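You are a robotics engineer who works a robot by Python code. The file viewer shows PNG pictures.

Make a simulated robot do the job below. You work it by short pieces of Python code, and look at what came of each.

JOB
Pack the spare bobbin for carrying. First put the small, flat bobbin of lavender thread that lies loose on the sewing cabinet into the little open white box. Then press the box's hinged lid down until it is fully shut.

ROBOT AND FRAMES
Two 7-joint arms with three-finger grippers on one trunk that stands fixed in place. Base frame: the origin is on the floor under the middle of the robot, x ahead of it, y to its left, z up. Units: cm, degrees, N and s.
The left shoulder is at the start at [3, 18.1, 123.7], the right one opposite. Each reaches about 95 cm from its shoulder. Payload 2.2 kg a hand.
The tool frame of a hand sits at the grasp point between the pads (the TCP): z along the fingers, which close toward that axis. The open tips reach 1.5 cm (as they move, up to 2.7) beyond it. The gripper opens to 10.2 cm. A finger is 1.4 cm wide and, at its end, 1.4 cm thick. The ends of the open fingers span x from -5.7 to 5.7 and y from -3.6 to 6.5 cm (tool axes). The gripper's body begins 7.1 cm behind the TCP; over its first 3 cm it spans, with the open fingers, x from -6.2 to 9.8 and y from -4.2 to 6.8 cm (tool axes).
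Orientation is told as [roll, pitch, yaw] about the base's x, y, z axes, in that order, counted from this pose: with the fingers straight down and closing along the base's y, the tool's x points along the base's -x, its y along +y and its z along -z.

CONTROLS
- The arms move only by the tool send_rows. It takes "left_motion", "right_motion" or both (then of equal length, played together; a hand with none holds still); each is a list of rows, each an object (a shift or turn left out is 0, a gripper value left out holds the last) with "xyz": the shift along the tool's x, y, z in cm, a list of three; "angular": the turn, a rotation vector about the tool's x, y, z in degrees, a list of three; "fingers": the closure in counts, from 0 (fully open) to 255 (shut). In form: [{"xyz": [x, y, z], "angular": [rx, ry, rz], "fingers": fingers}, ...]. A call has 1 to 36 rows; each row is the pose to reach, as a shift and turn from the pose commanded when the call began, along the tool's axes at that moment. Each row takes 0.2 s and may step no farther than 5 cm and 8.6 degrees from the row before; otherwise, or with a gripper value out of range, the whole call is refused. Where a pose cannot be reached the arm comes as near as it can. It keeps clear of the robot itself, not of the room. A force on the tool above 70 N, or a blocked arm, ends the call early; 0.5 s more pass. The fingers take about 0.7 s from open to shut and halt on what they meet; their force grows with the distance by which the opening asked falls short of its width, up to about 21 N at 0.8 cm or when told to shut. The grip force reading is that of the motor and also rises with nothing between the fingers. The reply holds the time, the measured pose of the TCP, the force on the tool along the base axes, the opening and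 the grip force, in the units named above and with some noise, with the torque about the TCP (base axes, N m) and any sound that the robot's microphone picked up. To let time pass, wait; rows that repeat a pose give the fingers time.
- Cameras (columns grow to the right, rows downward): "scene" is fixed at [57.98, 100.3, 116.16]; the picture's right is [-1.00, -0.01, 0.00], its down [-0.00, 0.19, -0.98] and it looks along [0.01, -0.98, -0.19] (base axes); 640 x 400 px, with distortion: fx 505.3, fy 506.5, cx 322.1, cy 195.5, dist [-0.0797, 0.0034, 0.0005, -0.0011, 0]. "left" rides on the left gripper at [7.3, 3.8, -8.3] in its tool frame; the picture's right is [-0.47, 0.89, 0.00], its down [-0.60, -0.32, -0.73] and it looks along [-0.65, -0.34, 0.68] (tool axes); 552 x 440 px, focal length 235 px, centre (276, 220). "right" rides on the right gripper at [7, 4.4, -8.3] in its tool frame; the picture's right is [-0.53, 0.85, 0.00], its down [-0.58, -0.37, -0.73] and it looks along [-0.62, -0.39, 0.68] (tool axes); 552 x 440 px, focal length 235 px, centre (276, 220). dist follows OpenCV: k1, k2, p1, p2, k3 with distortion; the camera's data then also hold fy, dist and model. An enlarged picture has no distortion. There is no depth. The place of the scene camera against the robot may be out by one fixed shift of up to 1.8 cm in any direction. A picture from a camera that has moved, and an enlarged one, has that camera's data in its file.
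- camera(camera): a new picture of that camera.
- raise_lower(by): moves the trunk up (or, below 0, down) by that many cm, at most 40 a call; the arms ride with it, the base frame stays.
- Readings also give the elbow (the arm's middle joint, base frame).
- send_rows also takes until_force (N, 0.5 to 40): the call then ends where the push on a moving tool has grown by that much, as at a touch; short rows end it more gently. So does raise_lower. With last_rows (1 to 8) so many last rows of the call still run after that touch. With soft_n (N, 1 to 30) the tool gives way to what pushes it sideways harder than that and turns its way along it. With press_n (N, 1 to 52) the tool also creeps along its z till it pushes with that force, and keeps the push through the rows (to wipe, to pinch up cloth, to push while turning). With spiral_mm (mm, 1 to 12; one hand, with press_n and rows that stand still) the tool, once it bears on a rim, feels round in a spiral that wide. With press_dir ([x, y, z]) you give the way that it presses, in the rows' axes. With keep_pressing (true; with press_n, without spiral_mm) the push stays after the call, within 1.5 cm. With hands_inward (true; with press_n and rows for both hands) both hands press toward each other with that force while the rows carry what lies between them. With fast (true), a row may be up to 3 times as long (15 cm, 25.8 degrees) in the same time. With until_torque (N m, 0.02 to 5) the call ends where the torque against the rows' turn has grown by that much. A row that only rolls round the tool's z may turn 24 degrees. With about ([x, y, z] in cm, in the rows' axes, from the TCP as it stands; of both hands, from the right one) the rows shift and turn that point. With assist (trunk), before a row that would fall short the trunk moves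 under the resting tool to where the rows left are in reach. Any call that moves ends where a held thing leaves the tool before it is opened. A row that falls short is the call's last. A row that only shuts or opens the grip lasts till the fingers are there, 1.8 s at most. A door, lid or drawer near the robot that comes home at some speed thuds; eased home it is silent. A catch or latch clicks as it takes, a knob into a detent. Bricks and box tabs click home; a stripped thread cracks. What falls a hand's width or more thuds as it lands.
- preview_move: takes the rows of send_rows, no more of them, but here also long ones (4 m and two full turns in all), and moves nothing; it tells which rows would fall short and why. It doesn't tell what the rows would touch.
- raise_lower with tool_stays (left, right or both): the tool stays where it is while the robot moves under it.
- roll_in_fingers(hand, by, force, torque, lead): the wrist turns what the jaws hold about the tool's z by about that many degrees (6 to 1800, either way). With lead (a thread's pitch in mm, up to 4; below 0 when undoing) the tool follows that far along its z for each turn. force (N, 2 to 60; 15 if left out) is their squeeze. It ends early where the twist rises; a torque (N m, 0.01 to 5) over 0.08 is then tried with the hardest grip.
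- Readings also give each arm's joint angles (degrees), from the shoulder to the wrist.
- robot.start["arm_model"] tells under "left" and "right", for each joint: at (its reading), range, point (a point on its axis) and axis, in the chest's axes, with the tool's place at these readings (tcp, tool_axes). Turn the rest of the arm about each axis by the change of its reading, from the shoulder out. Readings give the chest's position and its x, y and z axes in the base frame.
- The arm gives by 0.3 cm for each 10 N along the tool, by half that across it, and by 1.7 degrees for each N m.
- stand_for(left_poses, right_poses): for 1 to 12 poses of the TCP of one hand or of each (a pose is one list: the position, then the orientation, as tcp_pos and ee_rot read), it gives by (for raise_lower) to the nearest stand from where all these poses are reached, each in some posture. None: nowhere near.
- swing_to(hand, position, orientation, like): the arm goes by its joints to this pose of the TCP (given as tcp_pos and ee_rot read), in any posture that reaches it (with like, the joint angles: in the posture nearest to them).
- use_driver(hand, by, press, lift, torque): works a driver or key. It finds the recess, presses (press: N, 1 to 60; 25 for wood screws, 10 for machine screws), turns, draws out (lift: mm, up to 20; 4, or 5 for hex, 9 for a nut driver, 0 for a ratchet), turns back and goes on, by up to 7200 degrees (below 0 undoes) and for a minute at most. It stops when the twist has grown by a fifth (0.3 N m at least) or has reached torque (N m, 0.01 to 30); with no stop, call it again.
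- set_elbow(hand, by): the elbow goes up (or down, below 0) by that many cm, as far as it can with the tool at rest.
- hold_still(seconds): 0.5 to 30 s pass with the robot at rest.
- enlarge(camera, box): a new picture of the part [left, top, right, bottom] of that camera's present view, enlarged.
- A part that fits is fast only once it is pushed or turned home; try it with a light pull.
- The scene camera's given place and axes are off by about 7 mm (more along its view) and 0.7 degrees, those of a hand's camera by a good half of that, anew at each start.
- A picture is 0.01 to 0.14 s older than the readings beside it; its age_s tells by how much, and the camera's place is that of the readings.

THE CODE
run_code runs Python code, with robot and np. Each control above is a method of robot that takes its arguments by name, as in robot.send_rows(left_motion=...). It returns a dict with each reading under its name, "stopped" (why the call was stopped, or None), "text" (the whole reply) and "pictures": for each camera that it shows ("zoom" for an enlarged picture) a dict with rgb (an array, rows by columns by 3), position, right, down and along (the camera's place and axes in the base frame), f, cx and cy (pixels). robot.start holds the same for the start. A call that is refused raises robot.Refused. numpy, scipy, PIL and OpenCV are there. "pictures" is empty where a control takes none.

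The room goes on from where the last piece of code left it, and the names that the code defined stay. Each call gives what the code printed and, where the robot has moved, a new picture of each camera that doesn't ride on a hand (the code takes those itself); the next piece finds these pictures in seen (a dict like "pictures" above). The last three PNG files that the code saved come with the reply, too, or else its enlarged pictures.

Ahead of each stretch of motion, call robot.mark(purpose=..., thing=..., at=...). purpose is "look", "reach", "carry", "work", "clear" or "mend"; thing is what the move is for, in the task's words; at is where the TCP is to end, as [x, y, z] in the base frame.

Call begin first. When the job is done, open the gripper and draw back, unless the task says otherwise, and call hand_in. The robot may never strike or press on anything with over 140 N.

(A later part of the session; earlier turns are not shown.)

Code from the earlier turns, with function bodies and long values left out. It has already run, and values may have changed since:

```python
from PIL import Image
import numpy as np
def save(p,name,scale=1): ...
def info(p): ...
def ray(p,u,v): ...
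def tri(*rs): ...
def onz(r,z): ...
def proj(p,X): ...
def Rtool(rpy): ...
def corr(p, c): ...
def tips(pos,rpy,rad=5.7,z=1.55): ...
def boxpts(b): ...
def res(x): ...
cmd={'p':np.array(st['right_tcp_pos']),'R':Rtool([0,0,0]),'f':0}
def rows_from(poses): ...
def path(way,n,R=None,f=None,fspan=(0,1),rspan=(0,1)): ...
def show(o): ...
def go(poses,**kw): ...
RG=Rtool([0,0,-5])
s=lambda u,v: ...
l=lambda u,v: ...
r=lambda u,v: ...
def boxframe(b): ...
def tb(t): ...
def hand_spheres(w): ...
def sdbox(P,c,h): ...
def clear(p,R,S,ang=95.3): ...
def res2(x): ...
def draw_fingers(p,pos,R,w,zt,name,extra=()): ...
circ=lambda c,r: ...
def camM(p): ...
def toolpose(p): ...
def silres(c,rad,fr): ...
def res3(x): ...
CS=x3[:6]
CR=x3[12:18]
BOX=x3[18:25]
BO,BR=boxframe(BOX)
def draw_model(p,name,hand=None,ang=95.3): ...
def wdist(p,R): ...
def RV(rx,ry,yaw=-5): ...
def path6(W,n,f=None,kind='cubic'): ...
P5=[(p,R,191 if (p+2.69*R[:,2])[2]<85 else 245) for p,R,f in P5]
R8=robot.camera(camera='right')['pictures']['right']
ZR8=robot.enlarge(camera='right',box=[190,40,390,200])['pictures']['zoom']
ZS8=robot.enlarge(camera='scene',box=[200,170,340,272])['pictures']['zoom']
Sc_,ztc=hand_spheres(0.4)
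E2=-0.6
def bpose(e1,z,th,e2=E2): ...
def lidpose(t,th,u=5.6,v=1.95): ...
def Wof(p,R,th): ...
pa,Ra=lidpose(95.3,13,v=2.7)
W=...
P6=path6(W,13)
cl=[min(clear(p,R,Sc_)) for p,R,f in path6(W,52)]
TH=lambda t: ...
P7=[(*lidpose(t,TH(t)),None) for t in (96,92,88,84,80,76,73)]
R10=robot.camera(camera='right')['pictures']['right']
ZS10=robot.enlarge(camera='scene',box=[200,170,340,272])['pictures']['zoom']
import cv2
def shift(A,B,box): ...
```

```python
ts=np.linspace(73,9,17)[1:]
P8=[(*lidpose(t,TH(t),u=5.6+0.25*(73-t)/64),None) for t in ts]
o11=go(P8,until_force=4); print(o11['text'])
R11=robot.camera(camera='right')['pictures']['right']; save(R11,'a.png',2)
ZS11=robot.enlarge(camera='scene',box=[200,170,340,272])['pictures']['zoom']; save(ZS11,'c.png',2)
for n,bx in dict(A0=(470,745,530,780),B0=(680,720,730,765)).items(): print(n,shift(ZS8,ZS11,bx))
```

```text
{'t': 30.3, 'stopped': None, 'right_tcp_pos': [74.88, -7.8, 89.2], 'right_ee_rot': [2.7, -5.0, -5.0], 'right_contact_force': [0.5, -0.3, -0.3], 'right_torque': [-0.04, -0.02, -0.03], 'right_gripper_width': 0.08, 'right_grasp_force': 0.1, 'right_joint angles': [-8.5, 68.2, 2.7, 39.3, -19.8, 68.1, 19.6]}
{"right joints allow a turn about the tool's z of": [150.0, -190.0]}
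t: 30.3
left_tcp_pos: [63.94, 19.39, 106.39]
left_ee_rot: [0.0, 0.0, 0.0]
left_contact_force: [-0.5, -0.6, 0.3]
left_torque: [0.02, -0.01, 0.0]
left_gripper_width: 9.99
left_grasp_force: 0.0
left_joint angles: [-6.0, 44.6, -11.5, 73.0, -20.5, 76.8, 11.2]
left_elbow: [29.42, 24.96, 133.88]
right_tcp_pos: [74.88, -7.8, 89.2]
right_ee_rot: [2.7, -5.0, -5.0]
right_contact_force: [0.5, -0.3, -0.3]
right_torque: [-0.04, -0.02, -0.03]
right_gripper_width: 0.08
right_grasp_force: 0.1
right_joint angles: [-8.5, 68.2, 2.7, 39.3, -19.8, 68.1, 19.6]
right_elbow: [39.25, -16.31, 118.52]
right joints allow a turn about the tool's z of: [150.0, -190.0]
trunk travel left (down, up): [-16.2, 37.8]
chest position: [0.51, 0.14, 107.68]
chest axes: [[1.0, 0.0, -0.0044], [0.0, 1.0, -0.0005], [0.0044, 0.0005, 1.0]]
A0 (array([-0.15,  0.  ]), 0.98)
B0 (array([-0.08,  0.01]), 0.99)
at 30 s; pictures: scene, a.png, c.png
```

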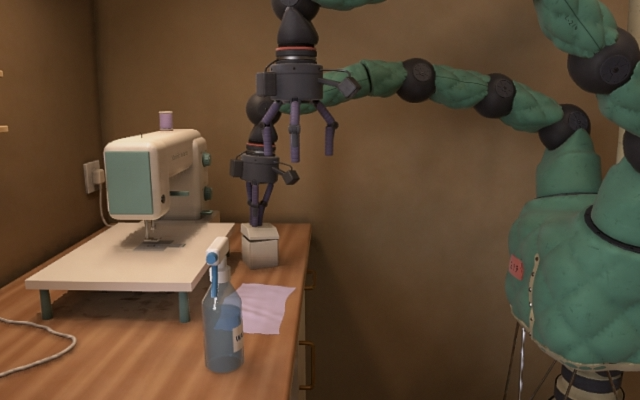

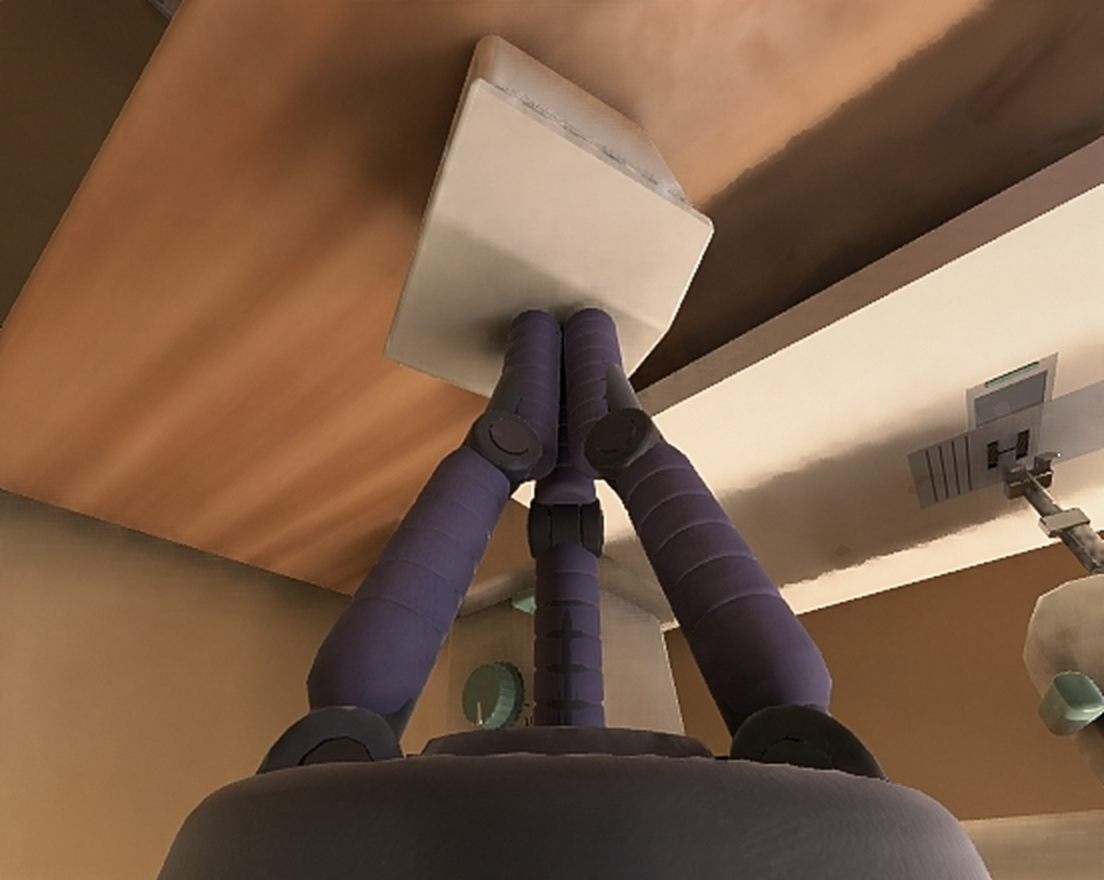

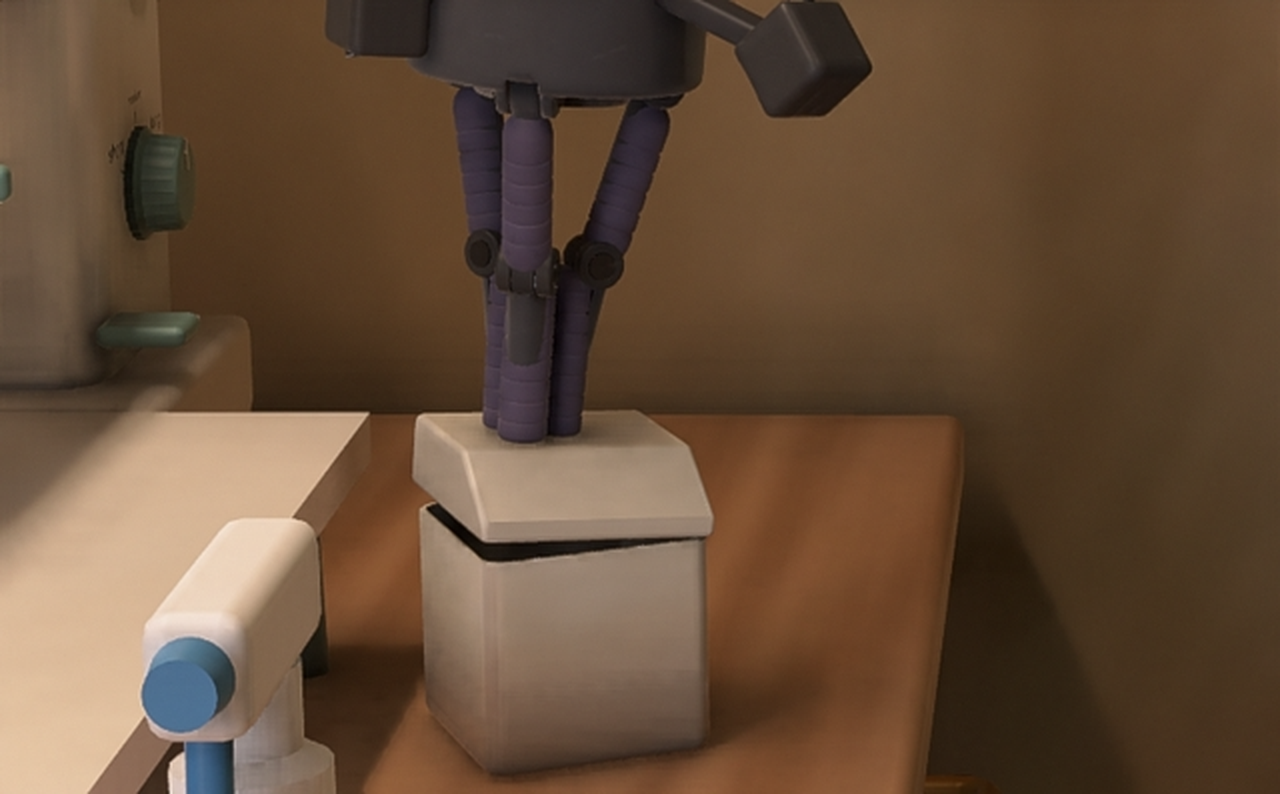

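```python
p0=cmd['p'].copy()
P9=[(p0+BR[:,0]*min(d,0.45)*0.45+[0,0,-d],cmd['R'],None) for d in np.r_[0.15,0.3,np.arange(0.4,1.31,0.09)]]
o12=go(P9,until_force=12); print(o12['text'])
ZS12=robot.enlarge(camera='scene',box=[215,212,310,272])['pictures']['zoom']; save(ZS12,'c.png',2)
ZL12=robot.enlarge(camera='left',box=[105,155,225,251])['pictures']['zoom']; save(ZL12,'a.png',2)
```

```text
{'t': 33.7, 'stopped': "stopped in row 13 (right hand): the force on the tool changed by as much as was asked; the commanded pose now lies on the row's line, as far along as the tool got", 'right_tcp_pos': [75.23, -7.76, 89.0], 'right_ee_rot': [2.6, -4.8, -5.0], 'right_contact_force': [-0.7, -0.7, 1.8], 'right_torque': [0.0, 0.05, 0.02], 'right_gripper_width': 0.08, 'right_grasp_force': 0.0, 'right_joint angles': [-8.5, 69.9, 1.9, 37.4, -19.7, 69.1, 19.2]}
{"right joints allow a turn about the tool's z of": [150.0, -190.0], 'heard': 'thud', 'stopped in row 13 (right hand)': "the force on the tool changed by as much as was asked; the commanded pose now lies on the row's line, as far along as the tool got"}
t: 33.7
left_tcp_pos: [63.94, 19.41, 106.39]
left_ee_rot: [0.0, 0.0, 0.0]
left_contact_force: [-0.9, 0.3, 0.7]
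left_torque: [-0.03, -0.04, 0.01]
left_gripper_width: 9.99
left_grasp_force: 0.0
left_joint angles: [-6.0, 44.7, -11.6, 72.9, -20.5, 76.9, 11.2]
left_elbow: [29.42, 24.96, 133.88]
right_tcp_pos: [75.23, -7.76, 89.0]
right_ee_rot: [2.6, -4.8, -5.0]
right_contact_force: [-0.7, -0.7, 1.8]
right_torque: [0.0, 0.05, 0.02]
right_gripper_width: 0.08
right_grasp_force: 0.0
right_joint angles: [-8.5, 69.9, 1.9, 37.4, -19.7, 69.1, 19.2]
right_elbow: [39.43, -16.05, 117.66]
right joints allow a turn about the tool's z of: [150.0, -190.0]
trunk travel left (down, up): [-16.2, 37.8]
chest position: [0.48, 0.15, 107.67]
chest axes: [[1.0, 0.0001, -0.004], [-0.0001, 1.0, -0.0005], [0.004, 0.0005, 1.0]]
heard: thud
stopped in row 13 (right hand): the force on the tool changed by as much as was asked; the commanded pose now lies on the row's line, as far along as the tool got
at 34 s; pictures: scene, c.png, a.png
```

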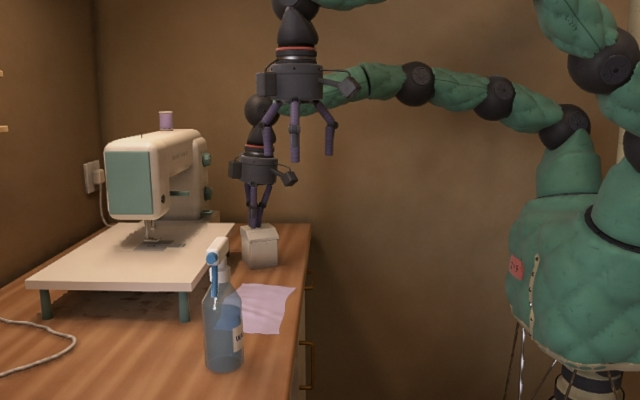

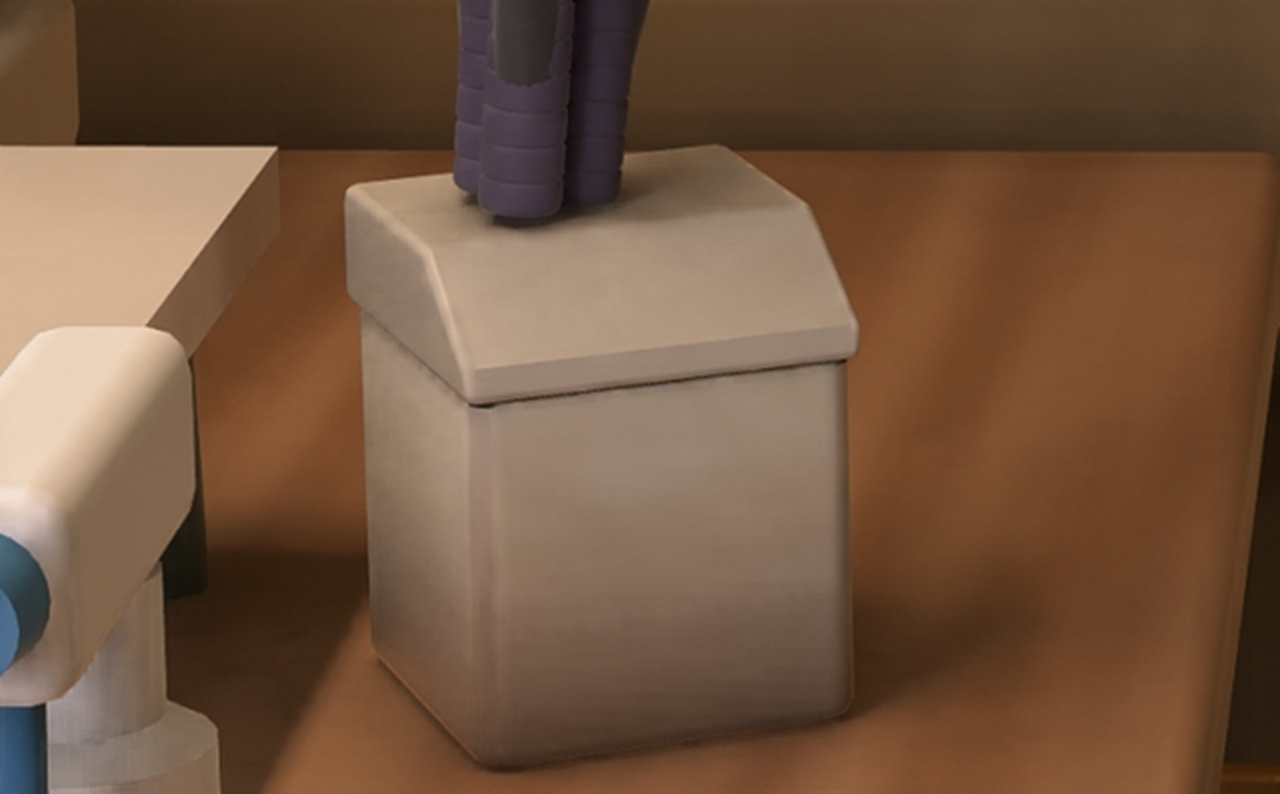

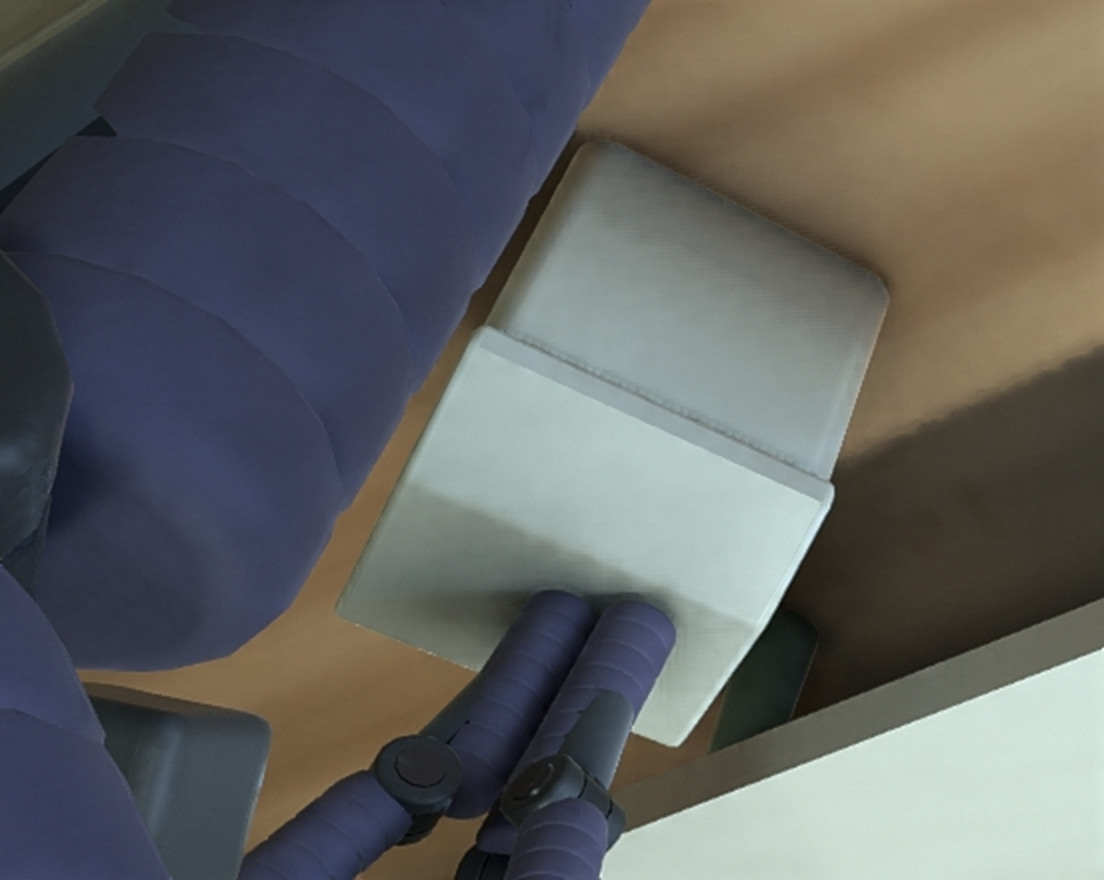

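```python
ZS13=robot.enlarge(camera='scene',box=[236,226,284,256])['pictures']['zoom']; save(ZS13,'c.png',2)
q=corr(ZS13,CS); g=cv2.GaussianBlur(ZS13['rgb'].astype(float).mean(2),(0,0),1.0)
from scipy.ndimage import map_coordinates
for e1 in np.linspace(-2.4,2.7,7):
    zs=np.linspace(5.7,6.6,91); uv=np.array([proj(q,BO+BR@np.array([e1,BOX[5]/2,z])) for z in zs]); v=map_coordinates(g,[uv[:,1],uv[:,0]],order=1)
    print(round(e1,2),round(zs[v.argmin()],2),round(v.min()),round(np.median(v)),(v<(v.min()+np.median(v))/2).sum()*0.01)
```

```text
-2.4 6.19 50 115 0.11
-1.55 6.2 46 116 0.11
-0.7 6.19 50 116 0.11
0.15 6.19 46 116 0.1
1.0 6.19 45 118 0.11
1.85 6.19 46 118 0.11
2.7 6.18 52 118 0.11
at 34 s; pictures: c.png
```

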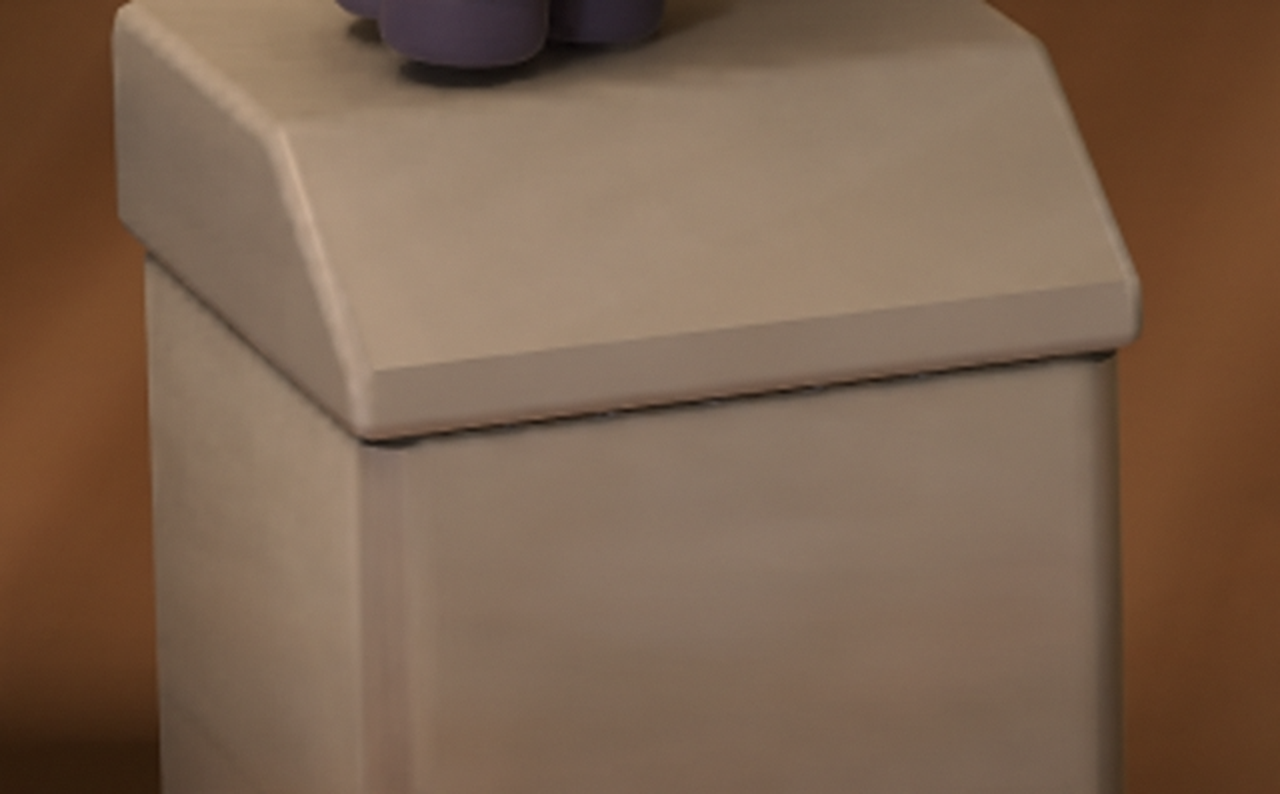

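```python
P10=path([[74.2,-8.2,93.5],[64,-16,102]],11,R=RG,f=0,fspan=(0.2,0.9),rspan=(0.3,1))
print(max(wdist(p,R) for p,R,f in P10))
robot.mark(purpose='clear',thing="box's hinged lid",at=[64,-16,102])
o13=go(P10)
ZS14=robot.enlarge(camera='scene',box=[236,226,284,256])['pictures']['zoom']
q=corr(ZS14,CS); g=cv2.GaussianBlur(ZS14['rgb'].astype(float).mean(2),(0,0),1.0)
for e1 in np.linspace(-2.4,2.7,7):
    zs=np.linspace(5.7,6.6,91); uv=np.array([proj(q,BO+BR@np.array([e1,BOX[5]/2,z])) for z in zs]); v=map_coordinates(g,[uv[:,1],uv[:,0]],order=1)
    print(round(e1,2),round(zs[v.argmin()],2),(v<(v.min()+np.median(v))/2).sum()*0.01)
save(robot.enlarge(camera='scene',box=[215,212,310,272])['pictures']['zoom'],'c.png',2)
save(robot.camera(camera='right')['pictures']['right'],'a.png',2)
```

```text
70.99315260162676
{'t': 36.7, 'stopped': None, 'right_tcp_pos': [63.75, -16.08, 101.76], 'right_ee_rot': [0.3, -0.4, -4.8], 'right_contact_force': [-0.3, 0.0, -0.6], 'right_torque': [-0.01, 0.0, -0.01], 'right_gripper_width': 9.97, 'right_grasp_force': 0.0, 'right_joint angles': [-7.3, 36.9, 9.0, 66.7, -20.8, 70.6, 19.6]}
{"right joints allow a turn about the tool's z of": [150.0, -190.0]}
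-2.4 6.2 0.11
-1.55 6.2 0.11
-0.7 6.19 0.11
0.15 6.19 0.1
1.0 6.19 0.11
1.85 6.19 0.11
2.7 6.18 0.11
at 37 s; pictures: scene, c.png, a.png
```

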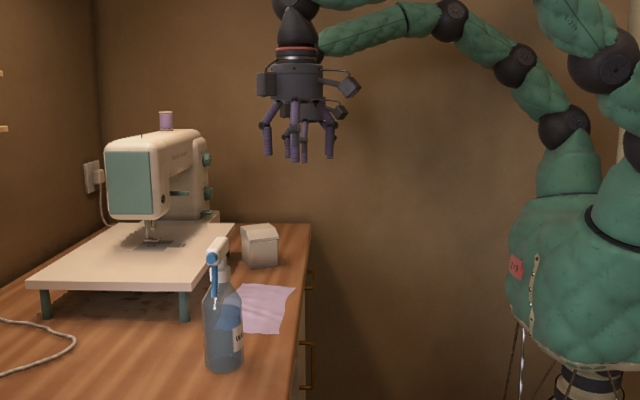

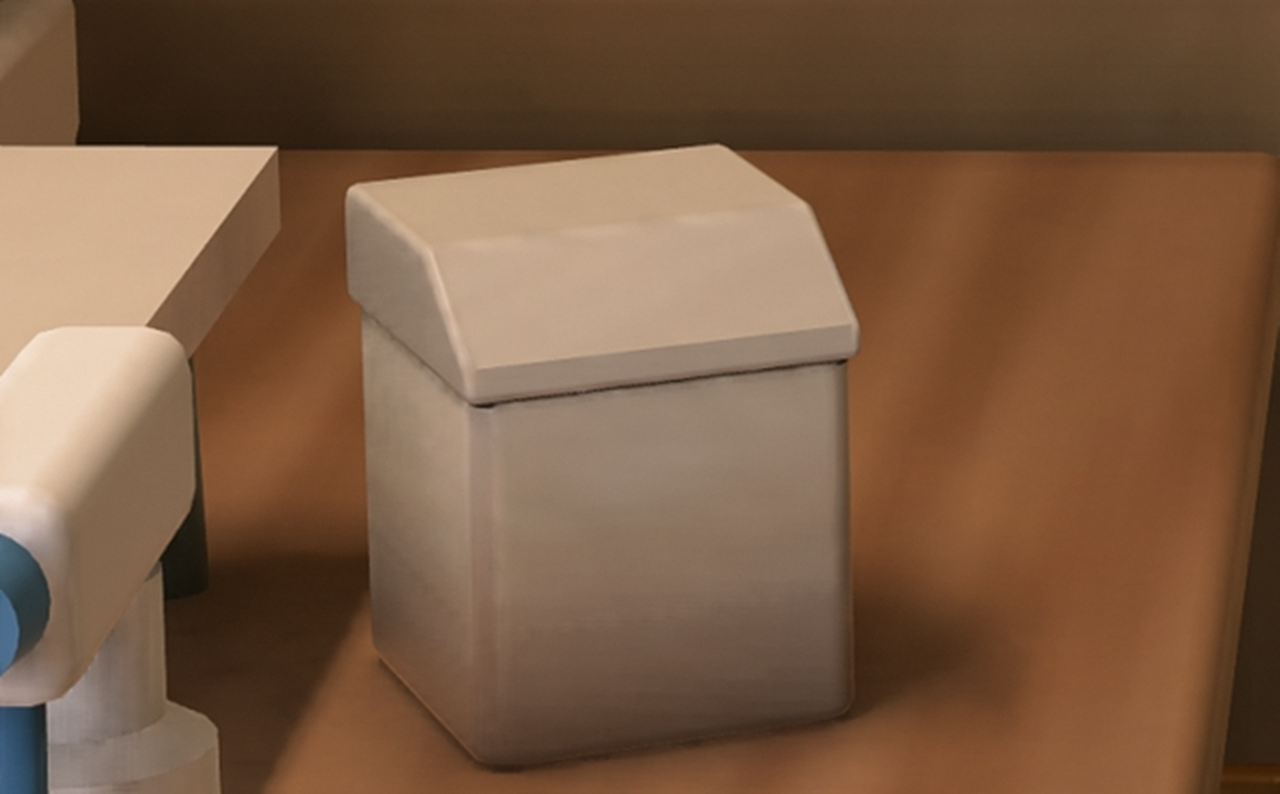

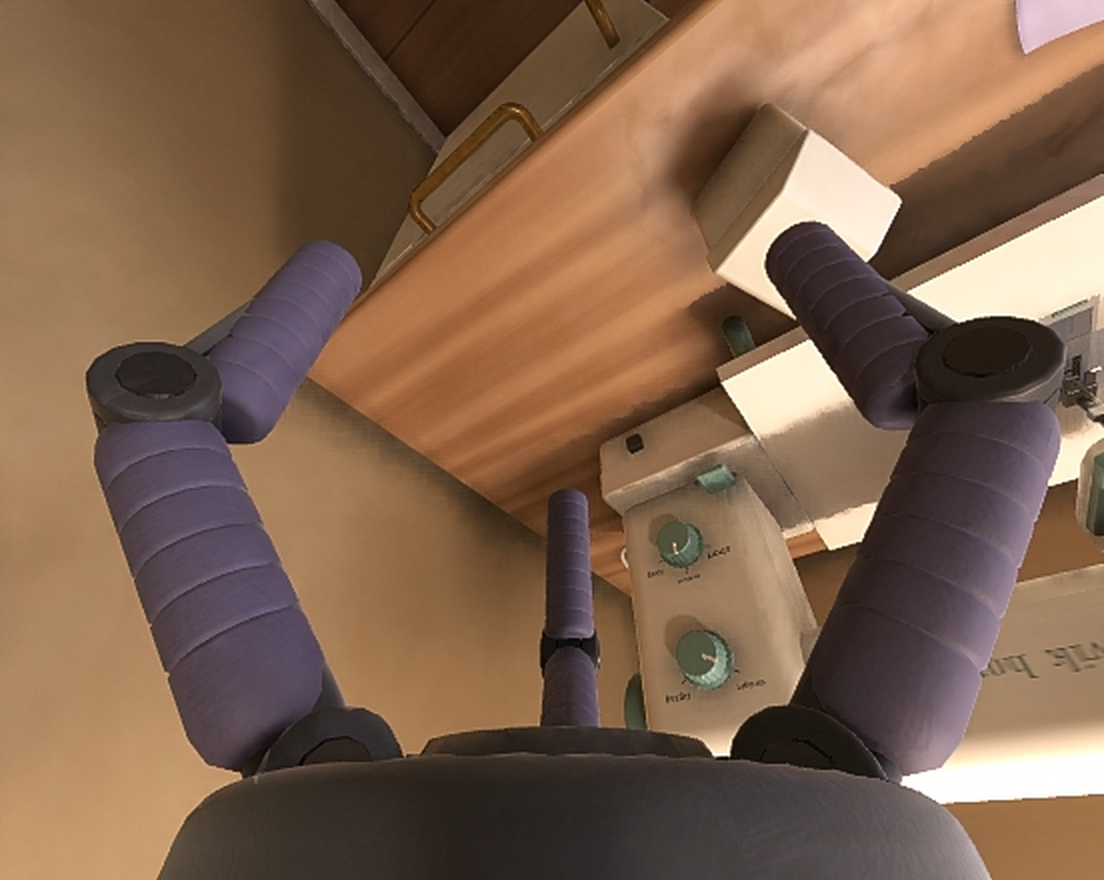

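Request:
hand_in()

```text
Handed in.
```

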